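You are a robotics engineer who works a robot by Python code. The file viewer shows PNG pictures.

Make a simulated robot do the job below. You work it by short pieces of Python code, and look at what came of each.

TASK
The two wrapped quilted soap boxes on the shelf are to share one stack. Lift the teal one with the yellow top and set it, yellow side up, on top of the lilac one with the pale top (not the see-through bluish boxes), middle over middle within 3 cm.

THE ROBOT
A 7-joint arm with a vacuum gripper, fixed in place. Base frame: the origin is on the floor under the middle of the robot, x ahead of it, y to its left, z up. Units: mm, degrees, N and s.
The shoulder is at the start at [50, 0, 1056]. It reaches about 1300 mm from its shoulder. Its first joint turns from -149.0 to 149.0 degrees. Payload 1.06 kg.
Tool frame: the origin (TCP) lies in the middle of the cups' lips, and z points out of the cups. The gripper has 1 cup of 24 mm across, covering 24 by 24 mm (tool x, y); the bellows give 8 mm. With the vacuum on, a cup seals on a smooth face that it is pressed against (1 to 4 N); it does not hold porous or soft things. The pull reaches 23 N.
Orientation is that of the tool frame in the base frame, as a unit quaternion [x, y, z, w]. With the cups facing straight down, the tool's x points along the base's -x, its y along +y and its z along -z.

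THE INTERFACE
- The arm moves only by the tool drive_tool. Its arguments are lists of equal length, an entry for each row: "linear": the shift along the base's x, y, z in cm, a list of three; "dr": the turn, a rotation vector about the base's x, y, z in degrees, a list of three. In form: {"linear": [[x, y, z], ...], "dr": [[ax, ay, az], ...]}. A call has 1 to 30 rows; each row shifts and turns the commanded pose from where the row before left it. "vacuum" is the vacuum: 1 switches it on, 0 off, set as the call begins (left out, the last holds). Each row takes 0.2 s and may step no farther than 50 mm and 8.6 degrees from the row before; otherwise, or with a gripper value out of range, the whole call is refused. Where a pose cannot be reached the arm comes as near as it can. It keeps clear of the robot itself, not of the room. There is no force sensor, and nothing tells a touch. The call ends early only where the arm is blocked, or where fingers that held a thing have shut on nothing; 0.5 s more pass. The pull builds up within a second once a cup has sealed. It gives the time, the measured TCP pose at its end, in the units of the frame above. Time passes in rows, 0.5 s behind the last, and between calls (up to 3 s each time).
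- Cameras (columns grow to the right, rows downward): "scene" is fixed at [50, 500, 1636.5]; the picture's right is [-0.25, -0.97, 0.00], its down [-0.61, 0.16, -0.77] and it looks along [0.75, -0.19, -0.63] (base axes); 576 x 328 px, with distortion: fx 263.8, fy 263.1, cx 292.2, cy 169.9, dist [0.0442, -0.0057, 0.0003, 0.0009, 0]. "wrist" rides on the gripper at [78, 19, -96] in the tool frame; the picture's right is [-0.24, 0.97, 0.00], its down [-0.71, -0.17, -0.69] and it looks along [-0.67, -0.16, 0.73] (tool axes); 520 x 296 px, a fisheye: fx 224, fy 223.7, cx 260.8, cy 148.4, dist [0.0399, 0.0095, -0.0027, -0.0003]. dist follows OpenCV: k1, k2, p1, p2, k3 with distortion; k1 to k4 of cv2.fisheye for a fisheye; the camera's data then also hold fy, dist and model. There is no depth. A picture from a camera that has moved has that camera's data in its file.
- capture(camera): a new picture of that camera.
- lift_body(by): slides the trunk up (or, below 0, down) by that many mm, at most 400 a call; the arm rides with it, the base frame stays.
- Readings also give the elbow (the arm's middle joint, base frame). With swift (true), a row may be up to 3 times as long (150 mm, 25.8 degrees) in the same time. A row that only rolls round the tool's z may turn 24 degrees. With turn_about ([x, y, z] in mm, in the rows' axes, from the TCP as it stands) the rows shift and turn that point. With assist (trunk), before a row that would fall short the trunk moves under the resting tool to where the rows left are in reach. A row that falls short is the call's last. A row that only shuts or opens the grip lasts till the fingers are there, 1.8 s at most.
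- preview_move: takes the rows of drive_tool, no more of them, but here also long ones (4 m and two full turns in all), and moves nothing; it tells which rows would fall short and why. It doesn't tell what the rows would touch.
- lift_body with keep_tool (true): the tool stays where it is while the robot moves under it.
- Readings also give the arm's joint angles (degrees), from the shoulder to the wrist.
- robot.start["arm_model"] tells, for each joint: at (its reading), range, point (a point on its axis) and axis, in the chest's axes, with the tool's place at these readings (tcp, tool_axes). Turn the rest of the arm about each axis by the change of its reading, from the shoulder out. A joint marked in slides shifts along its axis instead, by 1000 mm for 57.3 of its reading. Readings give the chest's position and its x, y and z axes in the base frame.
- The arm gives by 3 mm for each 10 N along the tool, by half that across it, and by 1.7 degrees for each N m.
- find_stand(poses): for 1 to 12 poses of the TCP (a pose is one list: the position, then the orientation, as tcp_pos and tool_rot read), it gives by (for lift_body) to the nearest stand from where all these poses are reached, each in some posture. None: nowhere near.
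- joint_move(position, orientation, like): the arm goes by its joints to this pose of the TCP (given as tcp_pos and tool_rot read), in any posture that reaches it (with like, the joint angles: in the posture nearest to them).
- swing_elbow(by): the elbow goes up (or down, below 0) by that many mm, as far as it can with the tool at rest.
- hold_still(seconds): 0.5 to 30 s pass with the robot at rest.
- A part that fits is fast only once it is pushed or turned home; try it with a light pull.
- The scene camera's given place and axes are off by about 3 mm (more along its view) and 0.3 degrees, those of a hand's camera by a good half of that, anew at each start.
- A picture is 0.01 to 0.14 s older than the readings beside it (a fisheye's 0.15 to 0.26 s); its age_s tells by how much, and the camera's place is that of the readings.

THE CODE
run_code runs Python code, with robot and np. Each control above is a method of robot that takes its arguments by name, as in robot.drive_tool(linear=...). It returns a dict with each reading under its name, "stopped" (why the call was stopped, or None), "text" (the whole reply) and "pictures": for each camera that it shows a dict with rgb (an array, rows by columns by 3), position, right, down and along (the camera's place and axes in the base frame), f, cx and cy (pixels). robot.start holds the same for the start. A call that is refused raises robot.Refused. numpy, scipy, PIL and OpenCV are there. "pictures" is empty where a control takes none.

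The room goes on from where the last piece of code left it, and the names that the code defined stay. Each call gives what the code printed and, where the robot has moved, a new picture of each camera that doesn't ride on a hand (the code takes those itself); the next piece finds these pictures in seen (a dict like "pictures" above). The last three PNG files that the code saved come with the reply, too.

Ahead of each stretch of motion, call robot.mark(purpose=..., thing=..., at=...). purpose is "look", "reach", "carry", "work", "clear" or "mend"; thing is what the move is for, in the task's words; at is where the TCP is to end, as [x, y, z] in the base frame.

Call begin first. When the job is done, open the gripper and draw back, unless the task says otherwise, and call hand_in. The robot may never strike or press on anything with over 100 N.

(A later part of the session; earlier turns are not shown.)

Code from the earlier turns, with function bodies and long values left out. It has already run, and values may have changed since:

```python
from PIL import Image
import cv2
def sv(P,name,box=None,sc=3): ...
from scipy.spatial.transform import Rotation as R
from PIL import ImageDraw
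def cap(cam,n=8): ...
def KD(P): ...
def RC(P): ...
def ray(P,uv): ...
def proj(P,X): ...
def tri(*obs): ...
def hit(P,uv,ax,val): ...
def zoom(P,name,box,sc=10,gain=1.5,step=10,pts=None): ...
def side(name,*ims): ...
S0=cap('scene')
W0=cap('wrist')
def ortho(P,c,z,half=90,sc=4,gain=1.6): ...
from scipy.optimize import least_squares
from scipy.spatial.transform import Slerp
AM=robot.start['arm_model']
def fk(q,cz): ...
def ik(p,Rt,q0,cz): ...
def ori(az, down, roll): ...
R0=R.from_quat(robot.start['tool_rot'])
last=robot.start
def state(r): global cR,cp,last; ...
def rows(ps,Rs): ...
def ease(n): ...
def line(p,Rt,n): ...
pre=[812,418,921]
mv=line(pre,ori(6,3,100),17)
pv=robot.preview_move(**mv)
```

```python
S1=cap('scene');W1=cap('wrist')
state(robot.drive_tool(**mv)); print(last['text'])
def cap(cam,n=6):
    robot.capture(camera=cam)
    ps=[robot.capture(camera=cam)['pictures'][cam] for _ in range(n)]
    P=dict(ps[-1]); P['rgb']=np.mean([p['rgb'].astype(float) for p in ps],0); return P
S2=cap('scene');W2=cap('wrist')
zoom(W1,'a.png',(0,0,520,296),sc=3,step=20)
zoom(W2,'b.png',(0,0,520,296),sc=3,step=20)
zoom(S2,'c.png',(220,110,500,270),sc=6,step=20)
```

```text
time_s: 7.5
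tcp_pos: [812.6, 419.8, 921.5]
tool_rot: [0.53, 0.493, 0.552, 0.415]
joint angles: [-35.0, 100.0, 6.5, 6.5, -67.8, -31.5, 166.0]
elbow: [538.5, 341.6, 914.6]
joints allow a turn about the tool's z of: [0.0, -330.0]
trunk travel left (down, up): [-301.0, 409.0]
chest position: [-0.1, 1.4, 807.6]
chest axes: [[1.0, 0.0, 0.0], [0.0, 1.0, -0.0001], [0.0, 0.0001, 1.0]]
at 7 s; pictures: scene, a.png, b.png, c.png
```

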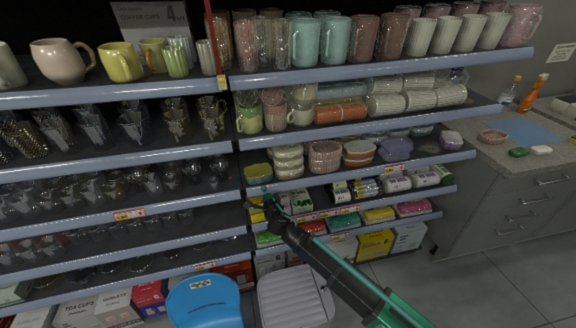

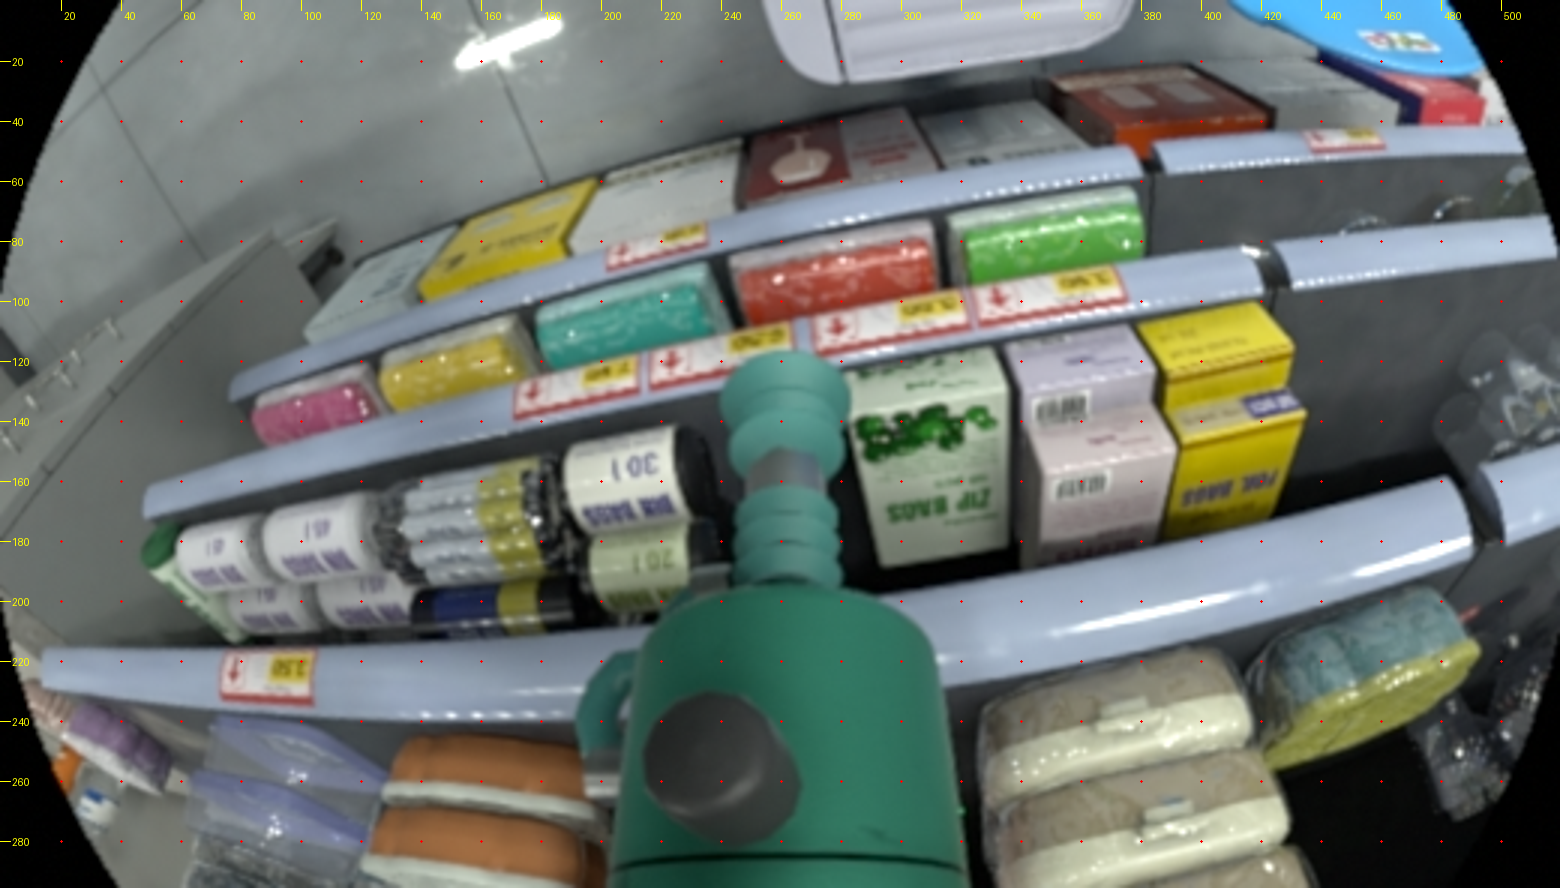

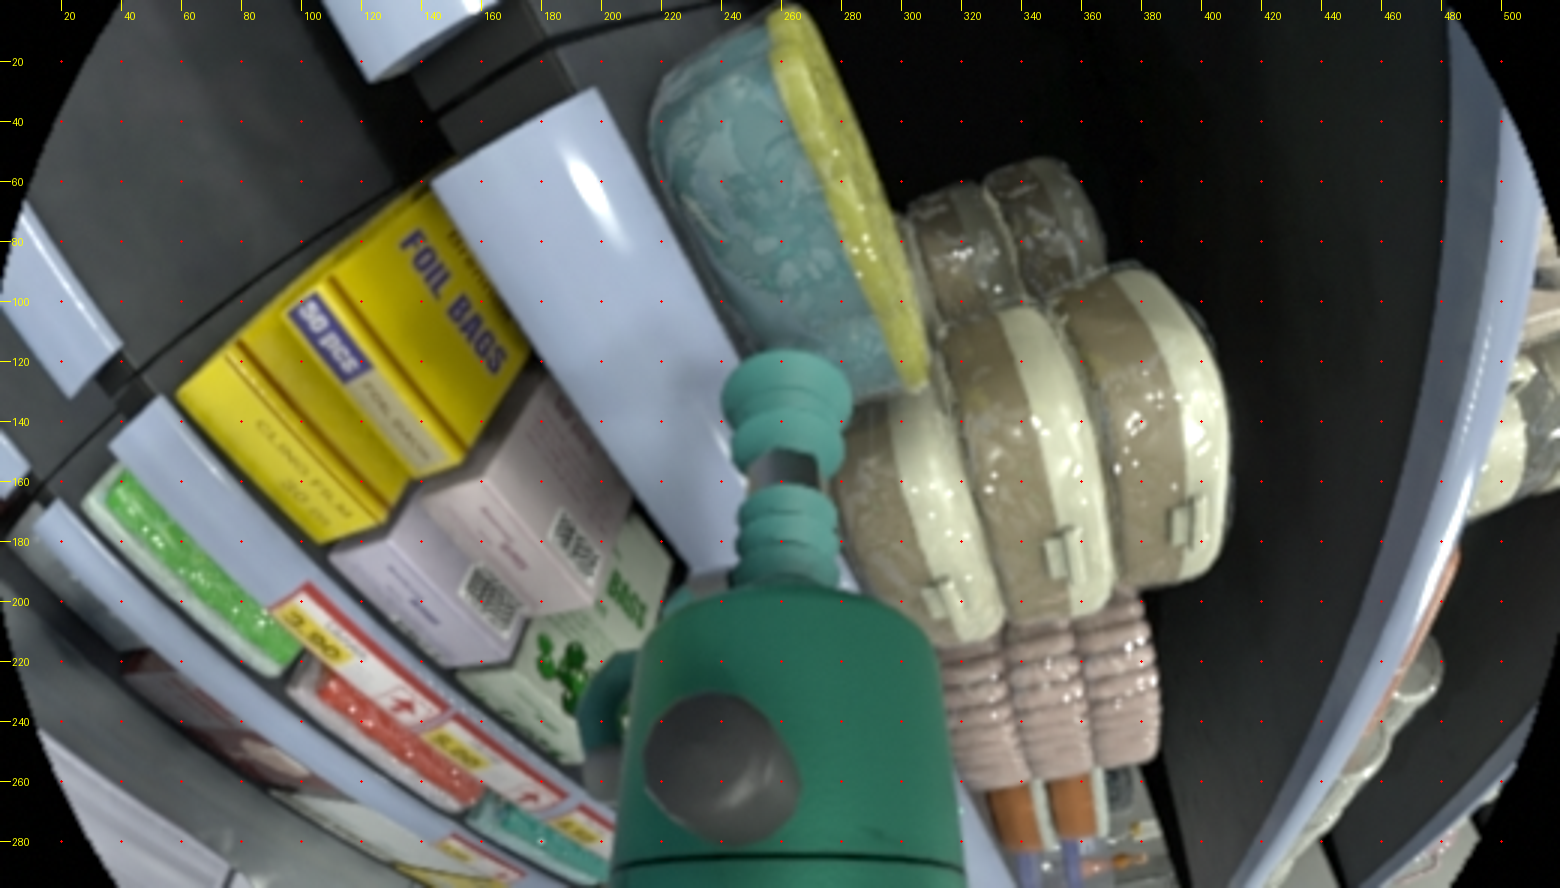

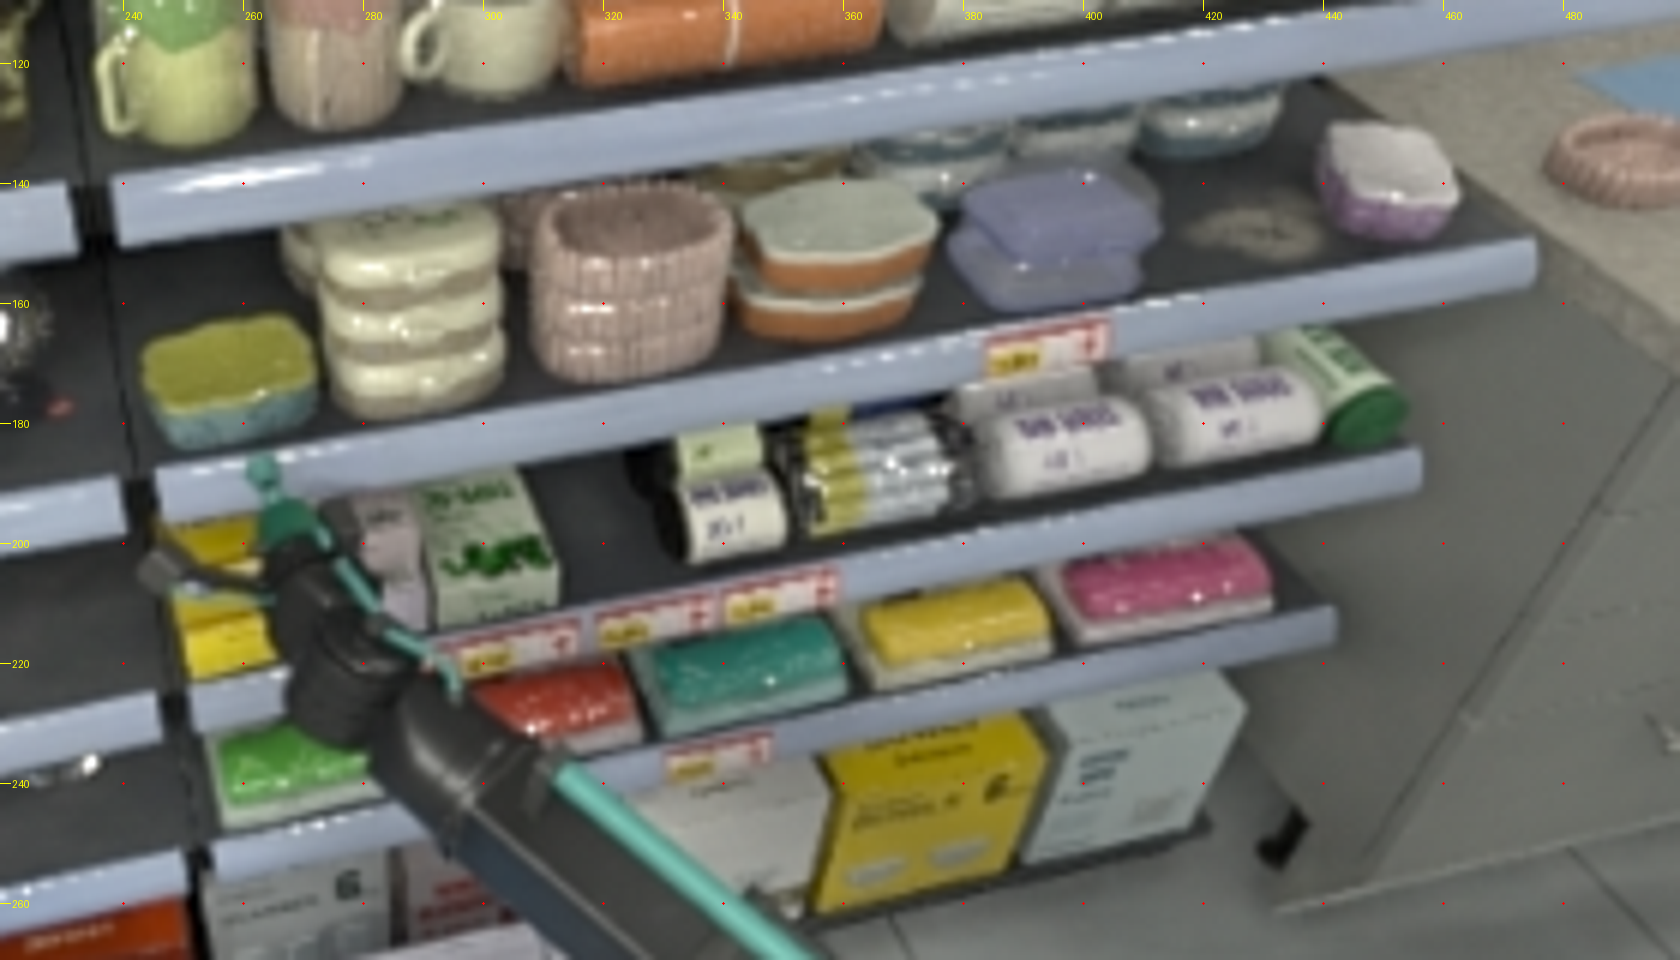

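```python
def virt(P,target,hw=80,hh=55,px=780,gain=1.7,pts=None):
    d=np.array(target,float)-P['position'];L=np.linalg.norm(d);d/=L
    r=np.cross(d,[0,0,1]);r/=np.linalg.norm(r);dn=np.cross(d,r)
    f=px/2/hw*L;w=px;h=int(px*hh/hw)
    U,V=np.meshgrid(np.arange(w)-w/2,np.arange(h)-h/2)
    X=P['position']+100*(d+U.reshape(-1,1)/f*r+V.reshape(-1,1)/f*dn)
    uv=proj(P,X).astype(np.float32).reshape(h,w,2)
    a=cv2.remap(P['rgb'].astype(np.float32),uv[...,0],uv[...,1],cv2.INTER_CUBIC)
    Q=dict(position=P['position'],right=r,down=dn,along=d,f=f,fy=f,cx=w/2,cy=h/2,dist=np.zeros(5),model='radial',rgb=a)
    im=Image.fromarray(np.clip(a*gain,0,255).astype(np.uint8));dr=ImageDraw.Draw(im)
    if pts is not None:
        for u,v in proj(Q,pts): dr.ellipse([u-1,v-1,u+1,v+1],fill='red')
    return Q,im
def grid(name,ims,nc=2):
    w=max(i.width for i in ims);h=max(i.height for i in ims)
    o=Image.new('RGB',(w*nc,h*((len(ims)+nc-1)//nc)))
    for k,i in enumerate(ims):o.paste(i,((k%nc)*w,(k//nc)*h))
    o.save(name)
def outline(c,yaw,z,a=44,b=57,e=5,n=60):
    t=np.linspace(0,2*np.pi,n,endpoint=False);r=(np.abs(np.cos(t)/a)**e+np.abs(np.sin(t)/b)**e)**(-1/e)
    t=t+np.radians(yaw);return np.c_[c[0]+r*np.cos(t),c[1]+r*np.sin(t),np.full(n,z)]
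print('rail top L',tri((W0,(415.8,92.2)),(W1,(490,183)),(W2,(198,28.5))))
print('rail bot L',tri((W0,(409,76.3)),(W1,(482.5,158)),(W2,(143,60))))
pts=np.r_[outline((908,428),6,936),outline((908,428),6,897)]
vs=[virt(P,(900,428,920),pts=pts) for P in (W0,W1,W2,S2)]
grid('a.png',[v[1] for v in vs])
virt(W2,(880,428,920),px=1500)[1].save('b.png')
```

```text
rail top L (array([851.8, 486.4, 899.2]), [array([-0.1, -0.3]), array([0.9, 3.2]), array([-5.8,  2.9])])
rail bot L (array([834.2, 486.8, 863.8]), [array([-0.2,  0.5]), array([0.9, 2. ]), array([-5.1,  3.4])])
at 7 s; pictures: a.png, b.png
```

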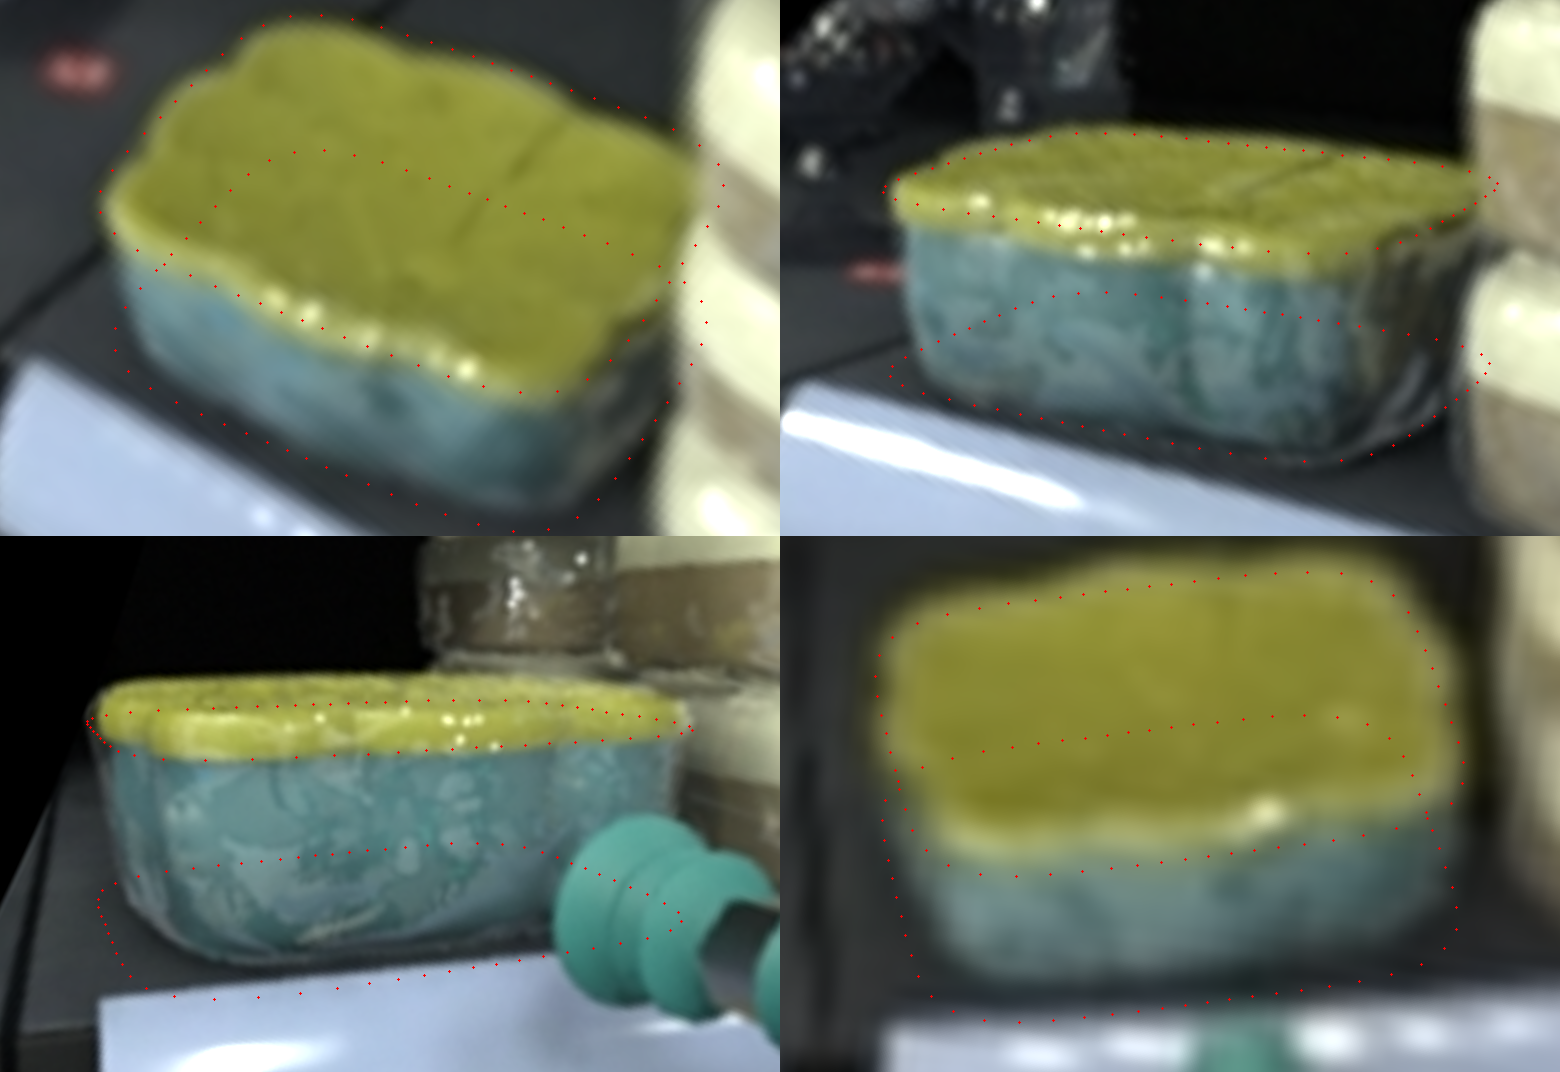

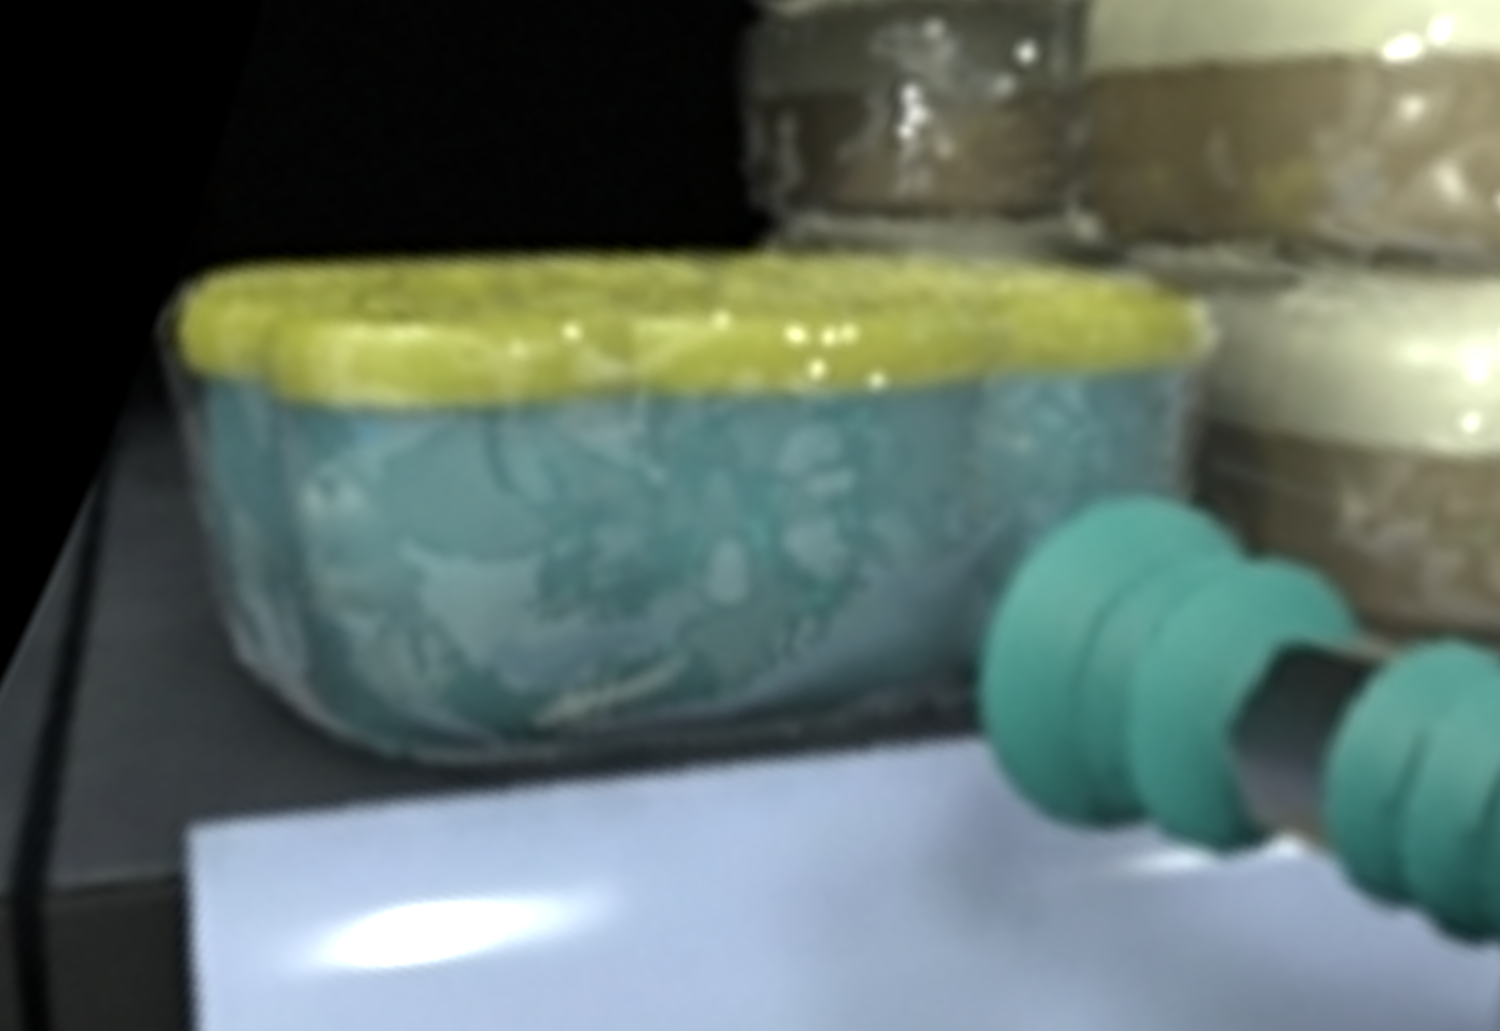

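```python
side('a.png',zoom(W1,None,(450,140,520,230)),zoom(W1,None,(365,40,450,130)))
side('b.png',zoom(W2,None,(110,0,210,90),sc=8),zoom(W2,None,(0,100,130,240),sc=6))
side('c.png',zoom(S2,None,(235,180,305,270)),zoom(W0,None,(320,15,405,105)))
```

```text
at 7 s; pictures: a.png, b.png, c.png
```

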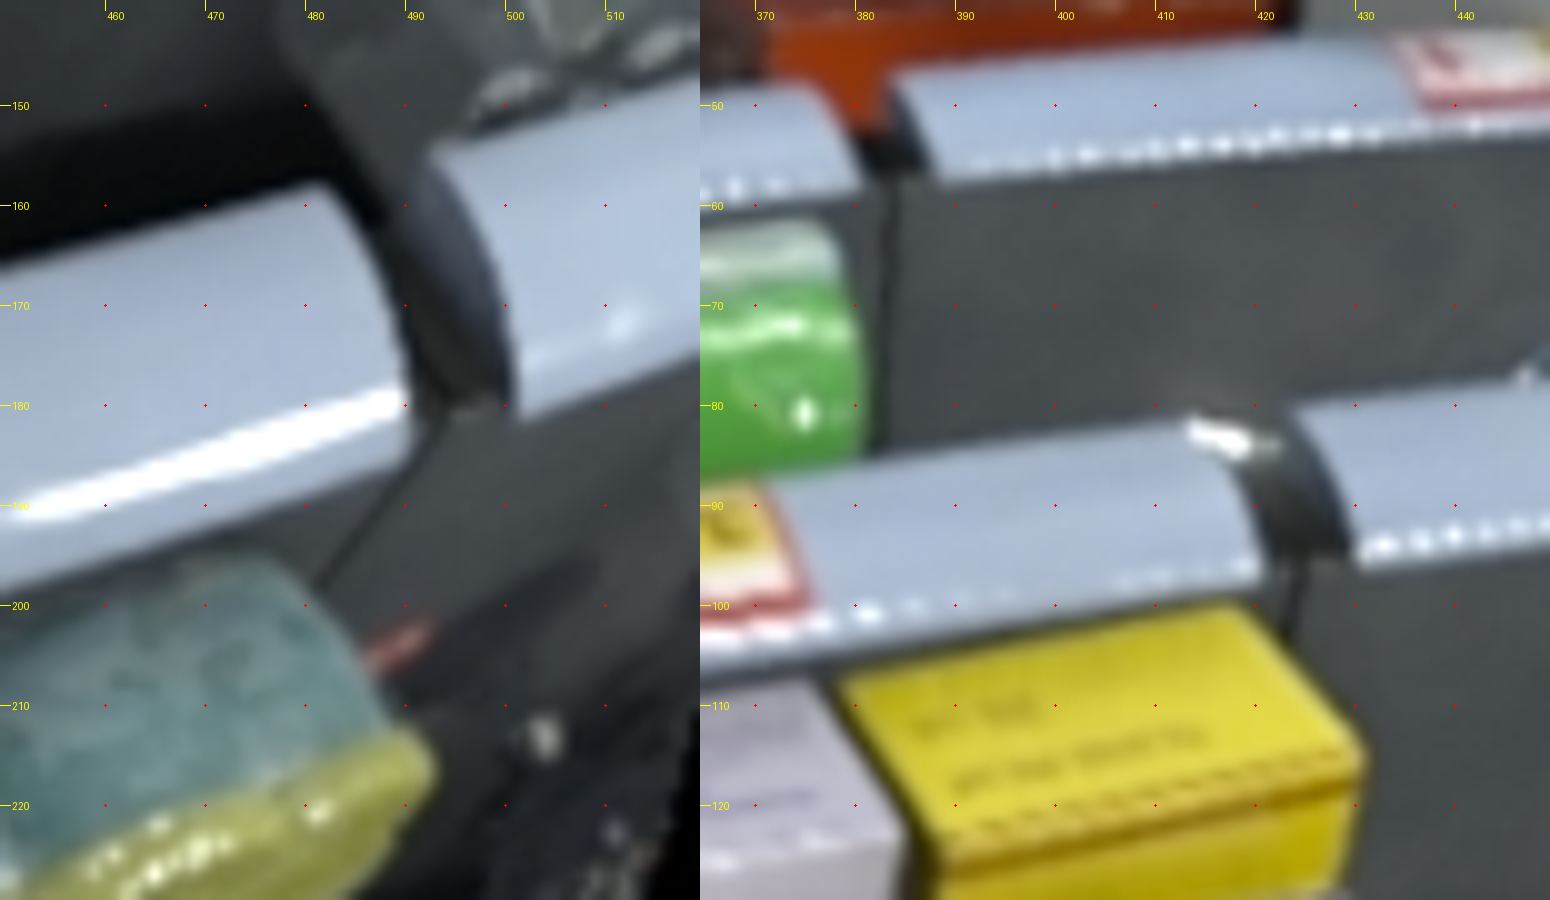

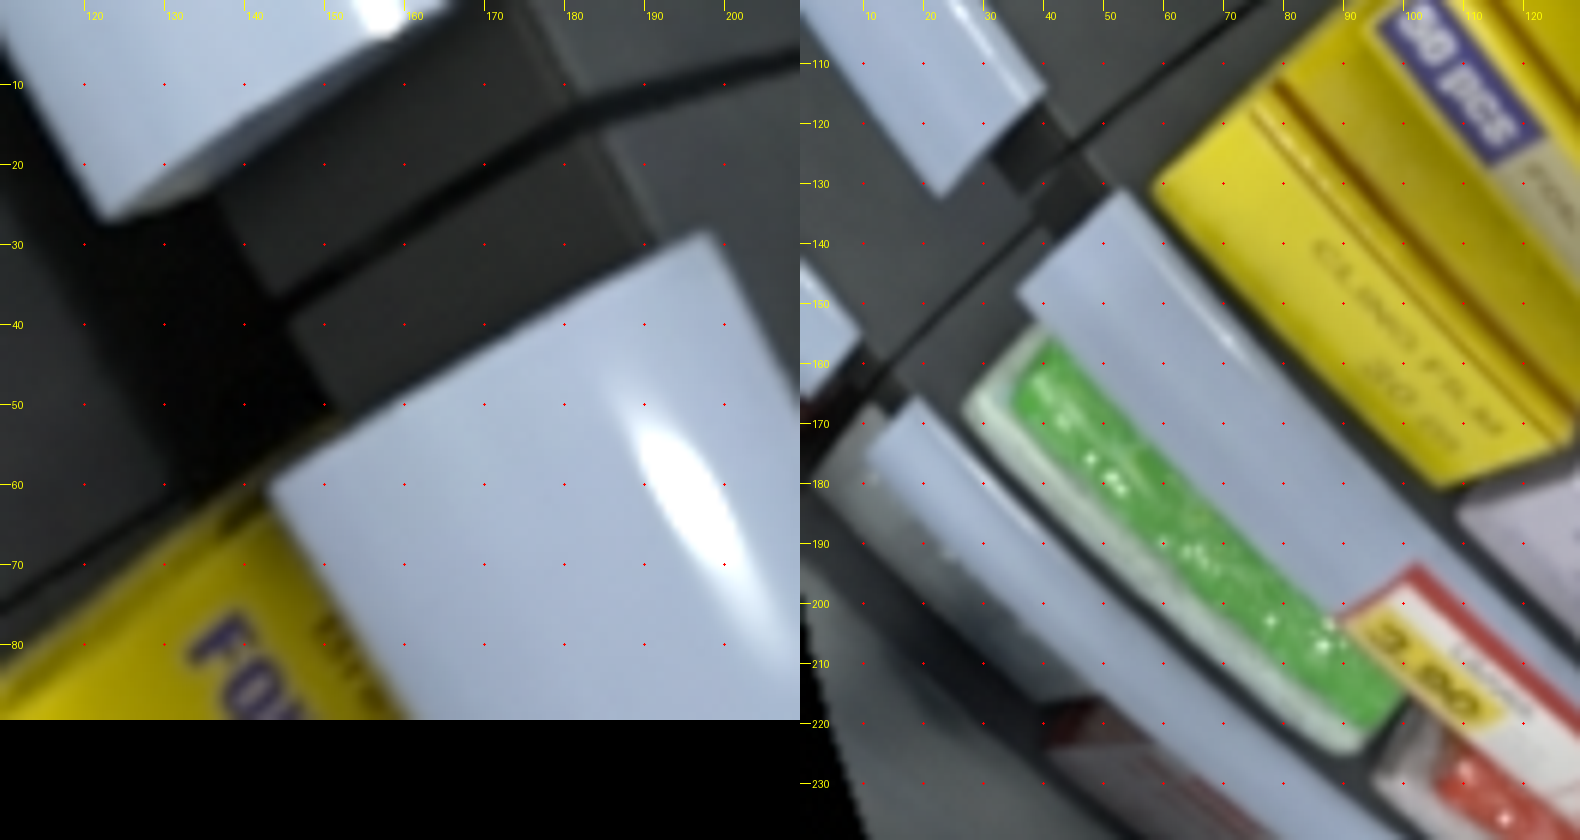

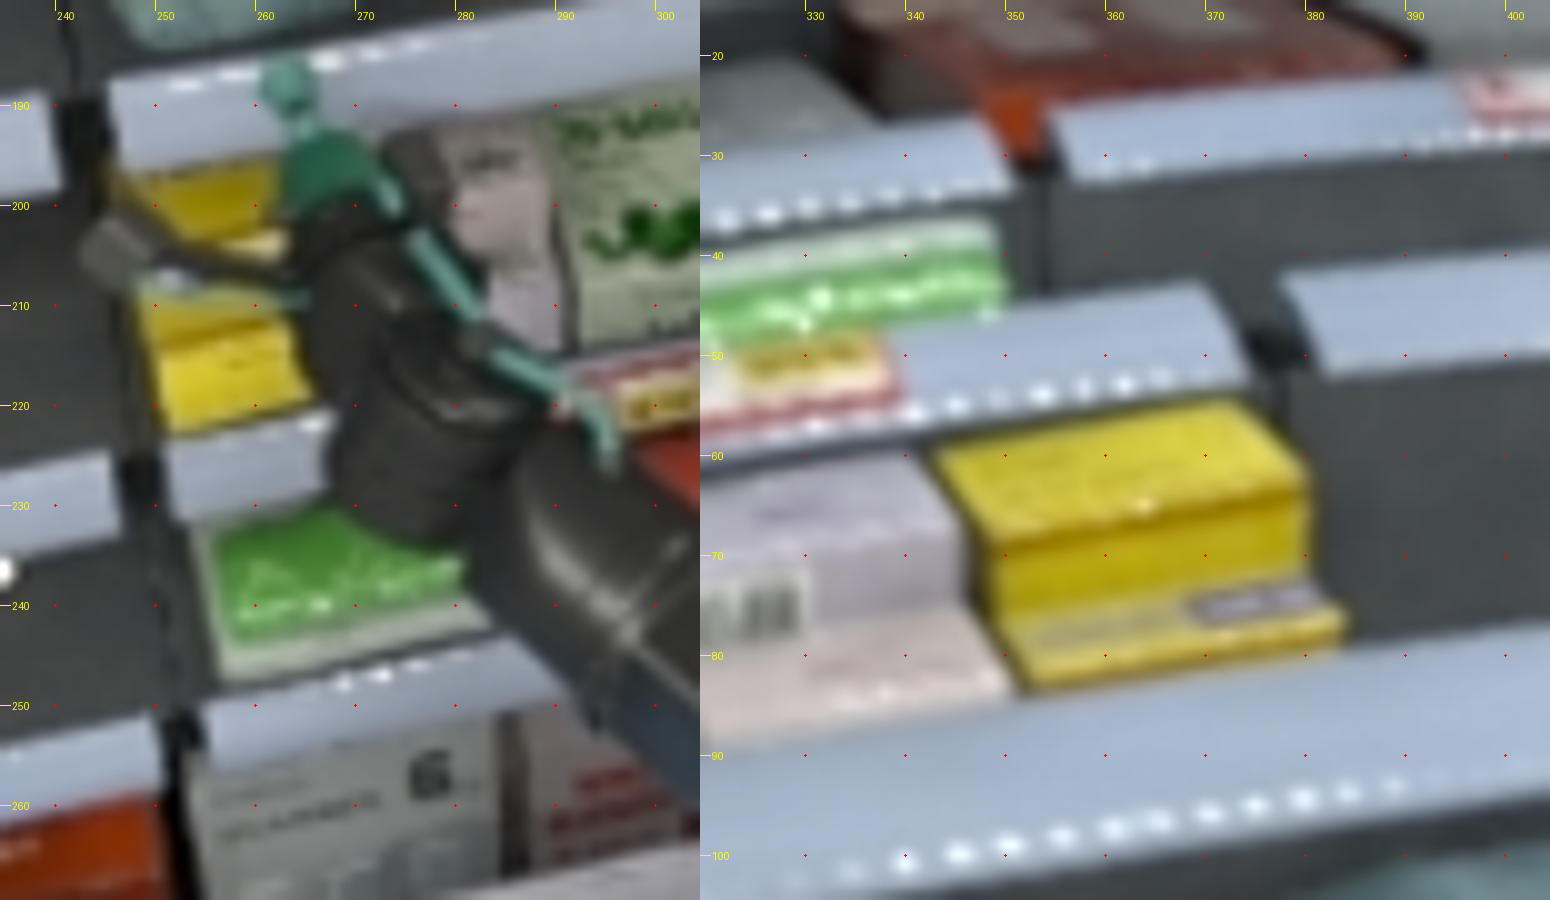

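```python
V={'S':S2,'W0':W0,'W1':W1,'W2':W2}
F={
'aT':{'S':(245.3,187.6),'W0':(415.8,92.2),'W1':(490.7,185.3),'W2':(198,28.2)},
'aB':{'S':(246.5,196.7),'W0':(409,76.3),'W1':(481.7,157.5),'W2':(142.6,60.2)},
'bT':{'S':(239,188.7),'W0':(425.5,90.7),'W1':(501.2,181.7)},
'bB':{'S':(240.7,198.2),'W0':(418,75.3),'W1':(492,154.3),'W2':(122.5,27.8)},
'cT':{'S':(250.6,223.7),'W0':(374.7,53),'W1':(421.3,97.5),'W2':(53,130.5)},
'cB':{'S':(251.8,231.7),'W0':(370,42.7),'W2':(35.3,148)},
'dT':{'S':(245.3,224.6),'W0':(382,52.3),'W1':(430.3,96.7),'W2':(40.5,114.3)},
'dB':{'S':(246.6,232.8),'W0':(377.3,41.8),'W1':(423.3,80.2),'W2':(22.8,133)},
'eT':{'S':(254.4,249.8),'W0':(351,33.6),'W1':(380.7,58.5),'W2':(19,165.2)},
'fT':{'S':(249.8,250.7),'W0':(356.8,33),'W1':(388.5,58),'W2':(9.8,155)},
'red':{'S':(229.5,177.4),'W0':(428.3,118),'W1':(489,204.3)},
'tag':{'W0':(340,55),'W1':(376,100.7),'W2':(102,193)},
'uT':{'S':(237.8,138.8),'W0':(486,176.5)},'uB':{'S':(239.5,151),'W0':(476.5,151)},
'vT':{'S':(230.3,139.5),'W0':(496.3,173.7)},
'RT':{'S':(475.3,148.7),'W0':(50.7,167.8),'W1':(13.5,228.5)},
'uRT':{'S':(501,103),'W0':(15,224.5)},
'cRT':{'S':(456.3,183.8),'W0':(81.5,127),'W1':(47.5,173)},
'mat':{'S':(481,122),'W0':(64,204)},
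}
def adj(P,x):
    Q=dict(P);M=RC(P);Q['position']=P['position']+M@x[:3];M=M@R.from_rotvec(np.radians(x[3:])).as_matrix()
    Q['right'],Q['down'],Q['along']=M.T;return Q
def ba():
    names=list(F);vn=list(V);nv=len(vn)
    X0=np.array([tri(*[(V[k],uv) for k,uv in F[n].items()])[0] for n in names])
    def cams(x): return {k:adj(V[k],x[6+6*i:12+6*i]+(0 if k=='S' else x[:6])) for i,k in enumerate(vn)}
    def f(x):
        C=cams(x);X=x[6+6*nv:].reshape(-1,3);r=[x[:6]/[1.7,1.7,2.5,.2,.2,.2]]
        for i,k in enumerate(vn): r.append(x[6+6*i:12+6*i]/([3,3,5,.3,.3,.3] if k=='S' else [.7,.7,.7,.15,.15,.15]))
        for n,p in zip(names,X):
            for k,uv in F[n].items(): r.append((proj(C[k],p)[0]-uv)/.4)
        return np.concatenate(r)
    s=least_squares(f,np.r_[np.zeros(6+6*nv),X0.ravel()],loss='soft_l1',f_scale=2.)
    C=cams(s.x);print(s.x[:6+6*nv].reshape(-1,6).round(2))
    for n,p in zip(names,s.x[6+6*nv:].reshape(-1,3)): print(n,p.round(1),[(k,(proj(C[k],p)[0]-uv).round(1).tolist()) for k,uv in F[n].items()])
    return C,s.x[:6],s.x[6:12]
C,xw,xs=ba()
pts=np.r_[outline((908,428),6,940),outline((908,428),6,899,38,51)]
grid('a.png',[virt(C[k],(900,428,920),pts=pts)[1] for k in ('W0','W1','W2','S')])
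```

```text
[[-1.41  1.77 -2.15 -0.15 -0.05  0.05]
 [ 2.26 -1.32  0.67 -0.22 -0.03  0.1 ]
 [ 0.05 -0.25 -0.14 -0.08 -0.08  0.1 ]
 [-0.16  0.54  0.58  0.   -0.02  0.11]
 [-0.11  0.01 -0.61 -0.    0.06 -0.2 ]]
aT [855.6 487.  899.6] [('S', [0.2, -0.1]), ('W0', [0.1, -0.4]), ('W1', [-0.4, -0.2]), ('W2', [0.1, -0.2])]
aB [838.1 487.5 861.4] [('S', [0.4, 0.4]), ('W0', [-0.5, 0.0]), ('W1', [0.2, 0.4]), ('W2', [-0.1, -0.1])]
bT [856.  512.4 900. ] [('S', [0.1, -0.2]), ('W0', [0.1, 0.1]), ('W1', [0.0, -0.1])]
bB [839.2 513.3 860.2] [('S', [-0.1, 0.1]), ('W0', [-0.3, 0.0]), ('W1', [0.2, 0.3]), ('W2', [-0.1, 0.0])]
cT [857.7 489.1 669.6] [('S', [-0.0, -0.1]), ('W0', [-0.0, -0.1]), ('W1', [-0.1, 0.2]), ('W2', [-0.1, 0.0])]
cB [838.2 488.7 635.5] [('S', [0.1, -0.2]), ('W0', [-0.0, 0.3]), ('W2', [-0.2, 0.0])]
dT [859.2 514.5 667.8] [('S', [-0.2, 0.1]), ('W0', [0.1, -0.0]), ('W1', [0.0, -0.3]), ('W2', [0.2, 0.0])]
dB [839.  514.2 633.1] [('S', [-0.1, 0.1]), ('W0', [-0.1, 0.4]), ('W1', [0.1, 0.0]), ('W2', [-0.1, 0.1])]
eT [859.3 490.  458.7] [('S', [0.1, 0.1]), ('W0', [0.1, 0.0]), ('W1', [-0.0, 0.2]), ('W2', [-0.1, 0.0])]
fT [860.1 515.4 457.4] [('S', [-0.3, 0.3]), ('W0', [0.5, -0.1]), ('W1', [-0.0, -0.2]), ('W2', [0.5, 0.1])]
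red [939.3 544.5 896.3] [('S', [0.2, -0.0]), ('W0', [0.3, -0.0]), ('W1', [-0.1, -0.0])]
tag [852.  383.9 663.6] [('W0', [0.3, -0.0]), ('W1', [-0.1, -0.1]), ('W2', [0.1, -0.0])]
uT [ 853.7  486.9 1134.8] [('S', [0.0, 0.1]), ('W0', [0.0, 0.0])]
uB [ 839.1  487.9 1095.6] [('S', [-0.1, -0.6]), ('W0', [-0.1, -0.2])]
vT [ 855.8  512.5 1134.7] [('S', [0.0, 0.0]), ('W0', [0.0, 0.0])]
RT [ 852.7 -608.   898.1] [('S', [0.0, 0.1]), ('W0', [-0.2, -0.1]), ('W1', [0.2, 0.2])]
uRT [ 848.4 -603.6 1134.2] [('S', [-0.0, -0.1]), ('W0', [-0.0, -0.1])]
cRT [ 854.4 -608.7  671.3] [('S', [-0.2, -0.2]), ('W0', [-0.2, 0.1]), ('W1', [0.1, -0.2])]
mat [1098.5 -881.9  868.2] [('S', [0.0, 0.1]), ('W0', [-0.0, 0.1])]
at 7 s; pictures: a.png
```

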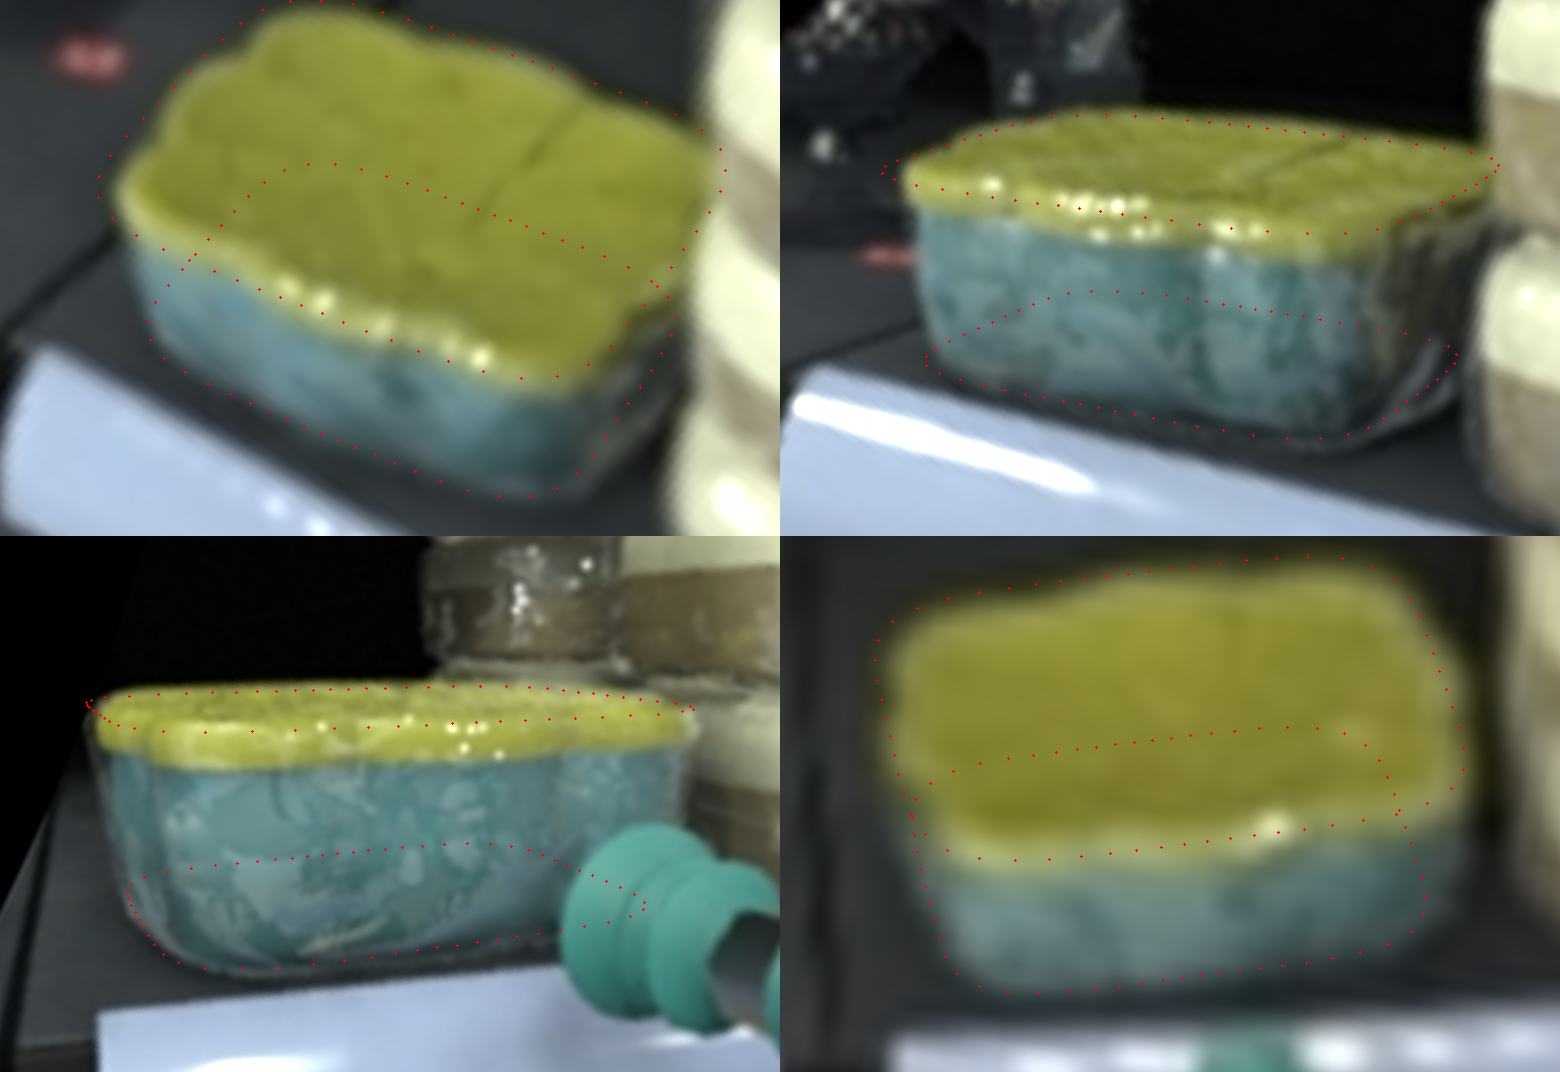

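```python
Rg=ori(6,-2,86)
robot.mark(purpose='reach',thing='teal soap box with the yellow top',at=[874,422.3,919.5])
sl=Slerp([0,1],R.concatenate([cR,Rg]))
ps=[(822,419.7,921.8),(836,419.7,922),(850,420,922),(862,421,921.8),(870,421.9,920.5),(874,422.3,919.5)]
Rs=[sl(.25),sl(.65),Rg,Rg,Rg,Rg]
state(robot.drive_tool(**rows(ps,Rs),vacuum=1)); print(last['text'])
W3=adj(cap('wrist'),xw);S3=adj(cap('scene'),xs)
pts=np.r_[outline((908,426),6,940),outline((908,426),6,898,38,52)]
grid('a.png',[virt(P,(900,428,920),pts=pts)[1] for P in (W3,C['W2'],S3,C['S'])])
zoom(W3,'b.png',(0,0,520,296),sc=3,step=20)
```

```text
time_s: 9.0
tcp_pos: [870.7, 421.8, 921.1]
tool_rot: [0.446, 0.533, 0.514, 0.502]
joint angles: [-32.5, 98.1, 7.9, 7.9, -78.3, -27.4, 161.7]
elbow: [595.8, 350.0, 902.2]
joints allow a turn about the tool's z of: [10.0, -330.0]
trunk travel left (down, up): [-301.0, 409.0]
chest position: [-0.6, 1.2, 807.6]
chest axes: [[1.0, 0.0001, 0.0007], [-0.0001, 1.0, 0.0002], [-0.0007, -0.0002, 1.0]]
at 9 s; pictures: scene, a.png, b.png
```

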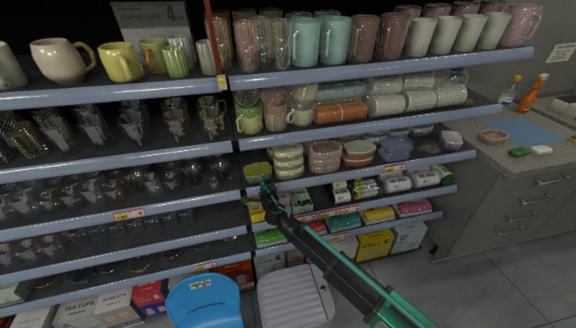

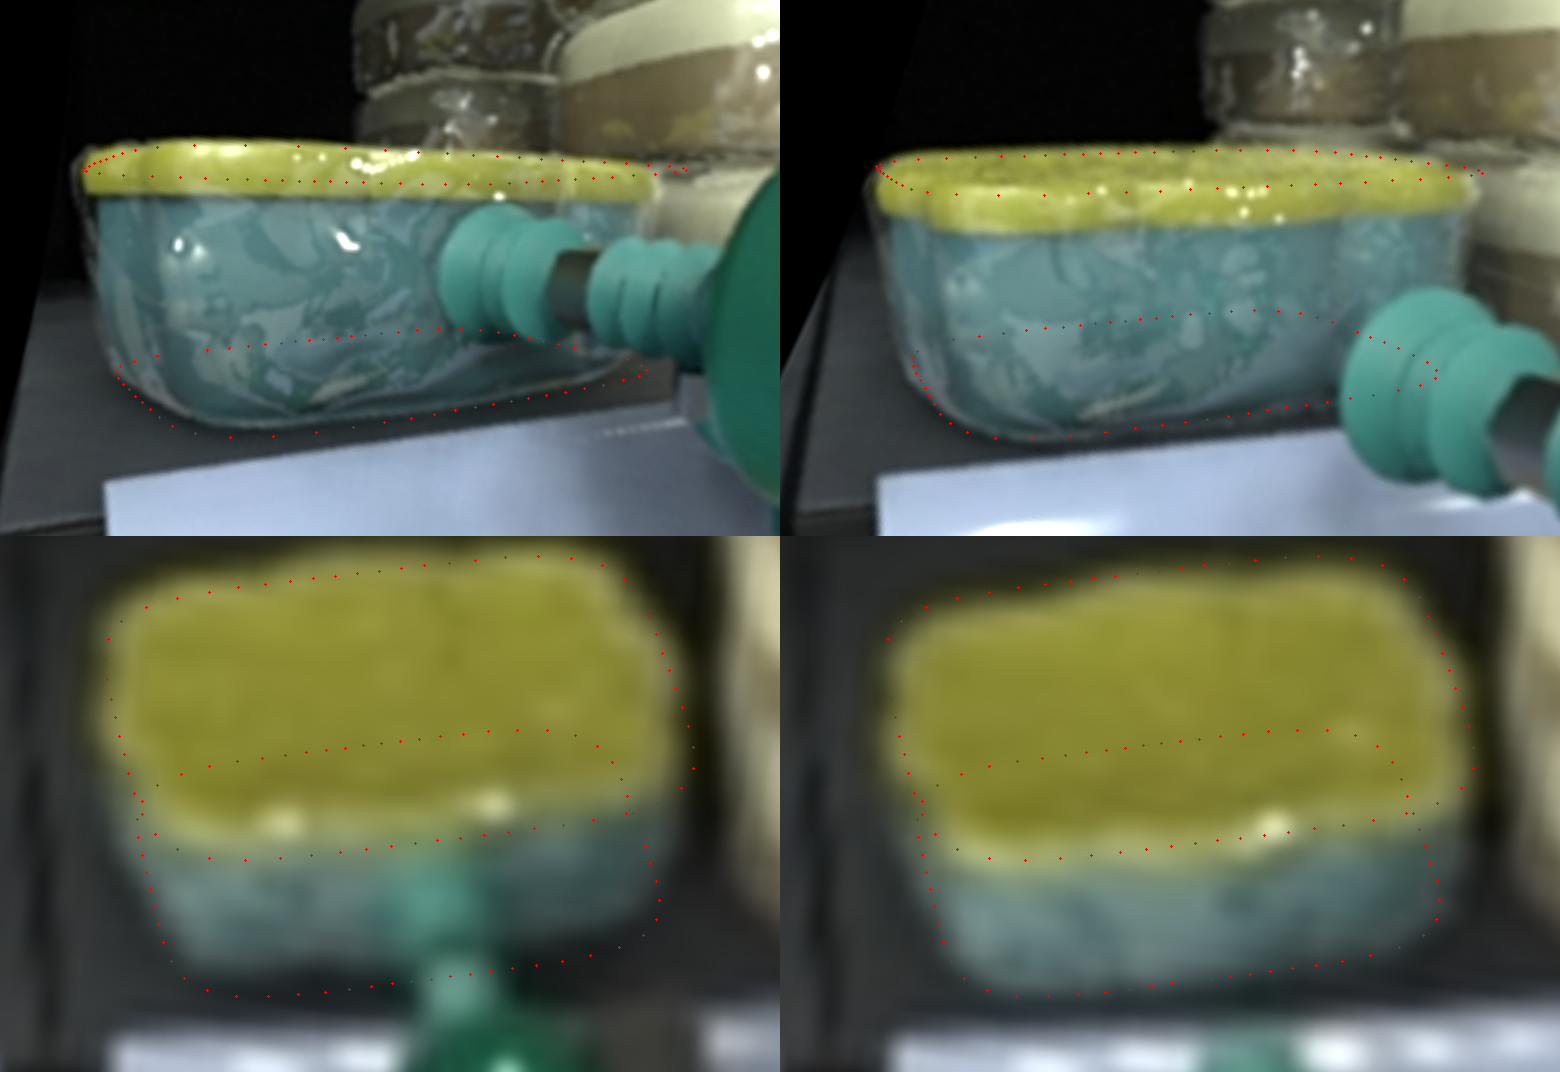

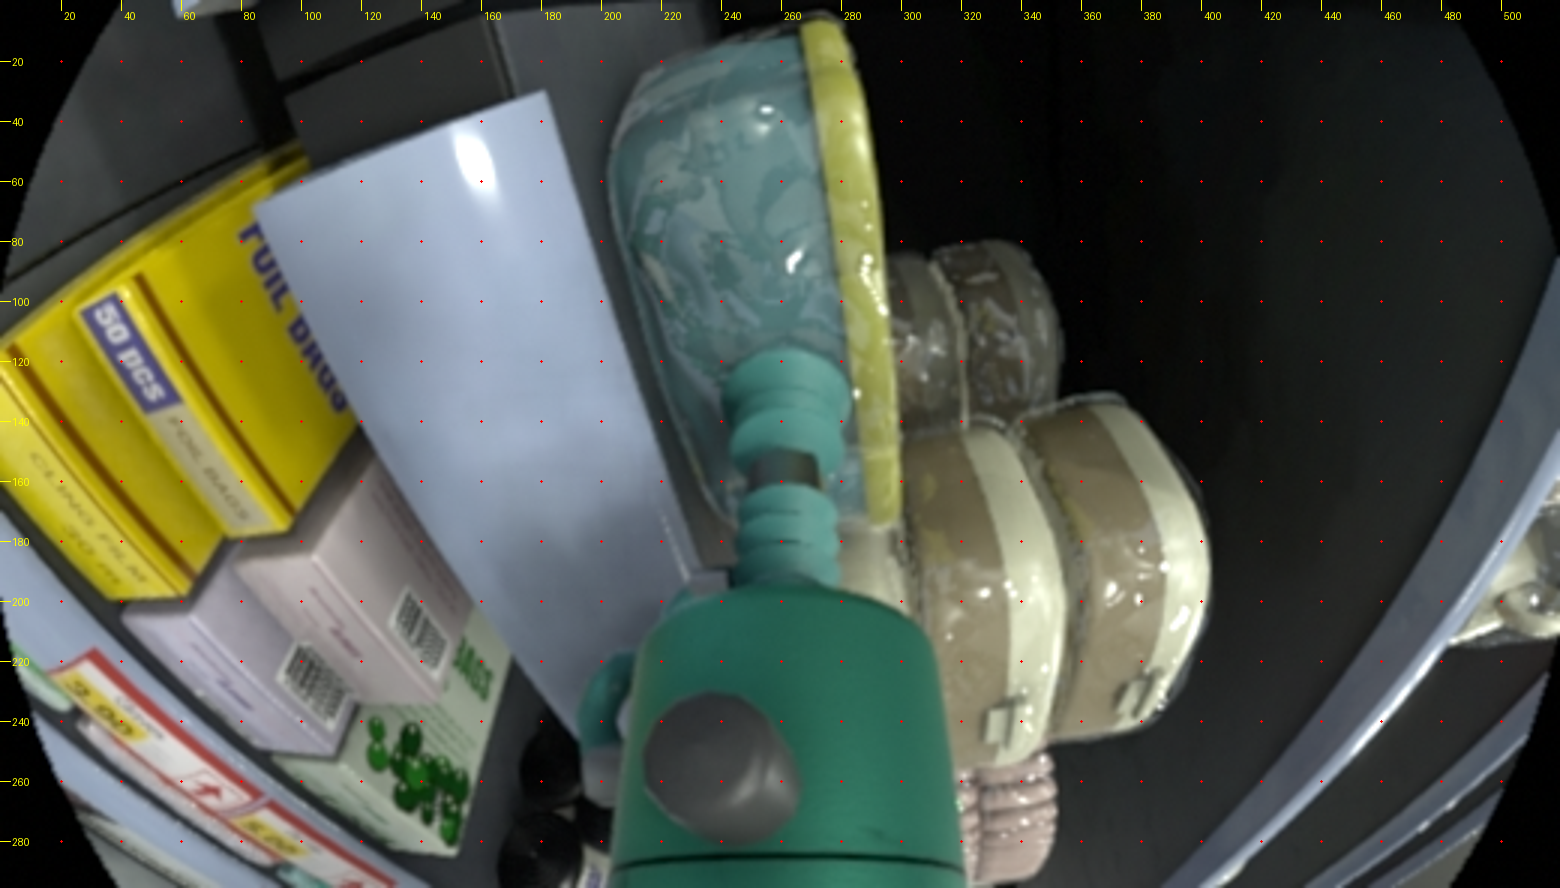

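```python
r=robot.capture(camera='wrist');print(r['text'])
robot.mark(purpose='carry',thing='teal soap box with the yellow top',at=[863,422,938])
state(robot.drive_tool(linear=[[0,0,0],[-.1,0,.3],[-.3,0,.7],[-.4,0,.7]],dr=[[0,0,0]]*4)); print(last['text'])
W4=adj(cap('wrist'),xw);S4=adj(cap('scene'),xs)
grid('a.png',[virt(P,(900,428,920),pts=pts)[1] for P in (W4,W3,S4,S3)])
zoom(W4,'b.png',(0,0,520,296),sc=3,step=20)
```

```text
taken
time_s: 10.2
tcp_pos: [865.4, 420.5, 937.2]
tool_rot: [0.449, 0.534, 0.514, 0.5]
joint angles: [-32.8, 99.4, 7.8, 7.8, -75.6, -27.9, 158.8]
elbow: [590.7, 345.9, 915.5]
joints allow a turn about the tool's z of: [10.0, -330.0]
trunk travel left (down, up): [-301.0, 409.0]
chest position: [-0.1, 1.4, 807.5]
chest axes: [[1.0, -0.0001, 0.0], [0.0001, 1.0, -0.0001], [0.0, 0.0001, 1.0]]
at 10 s; pictures: scene, a.png, b.png
```

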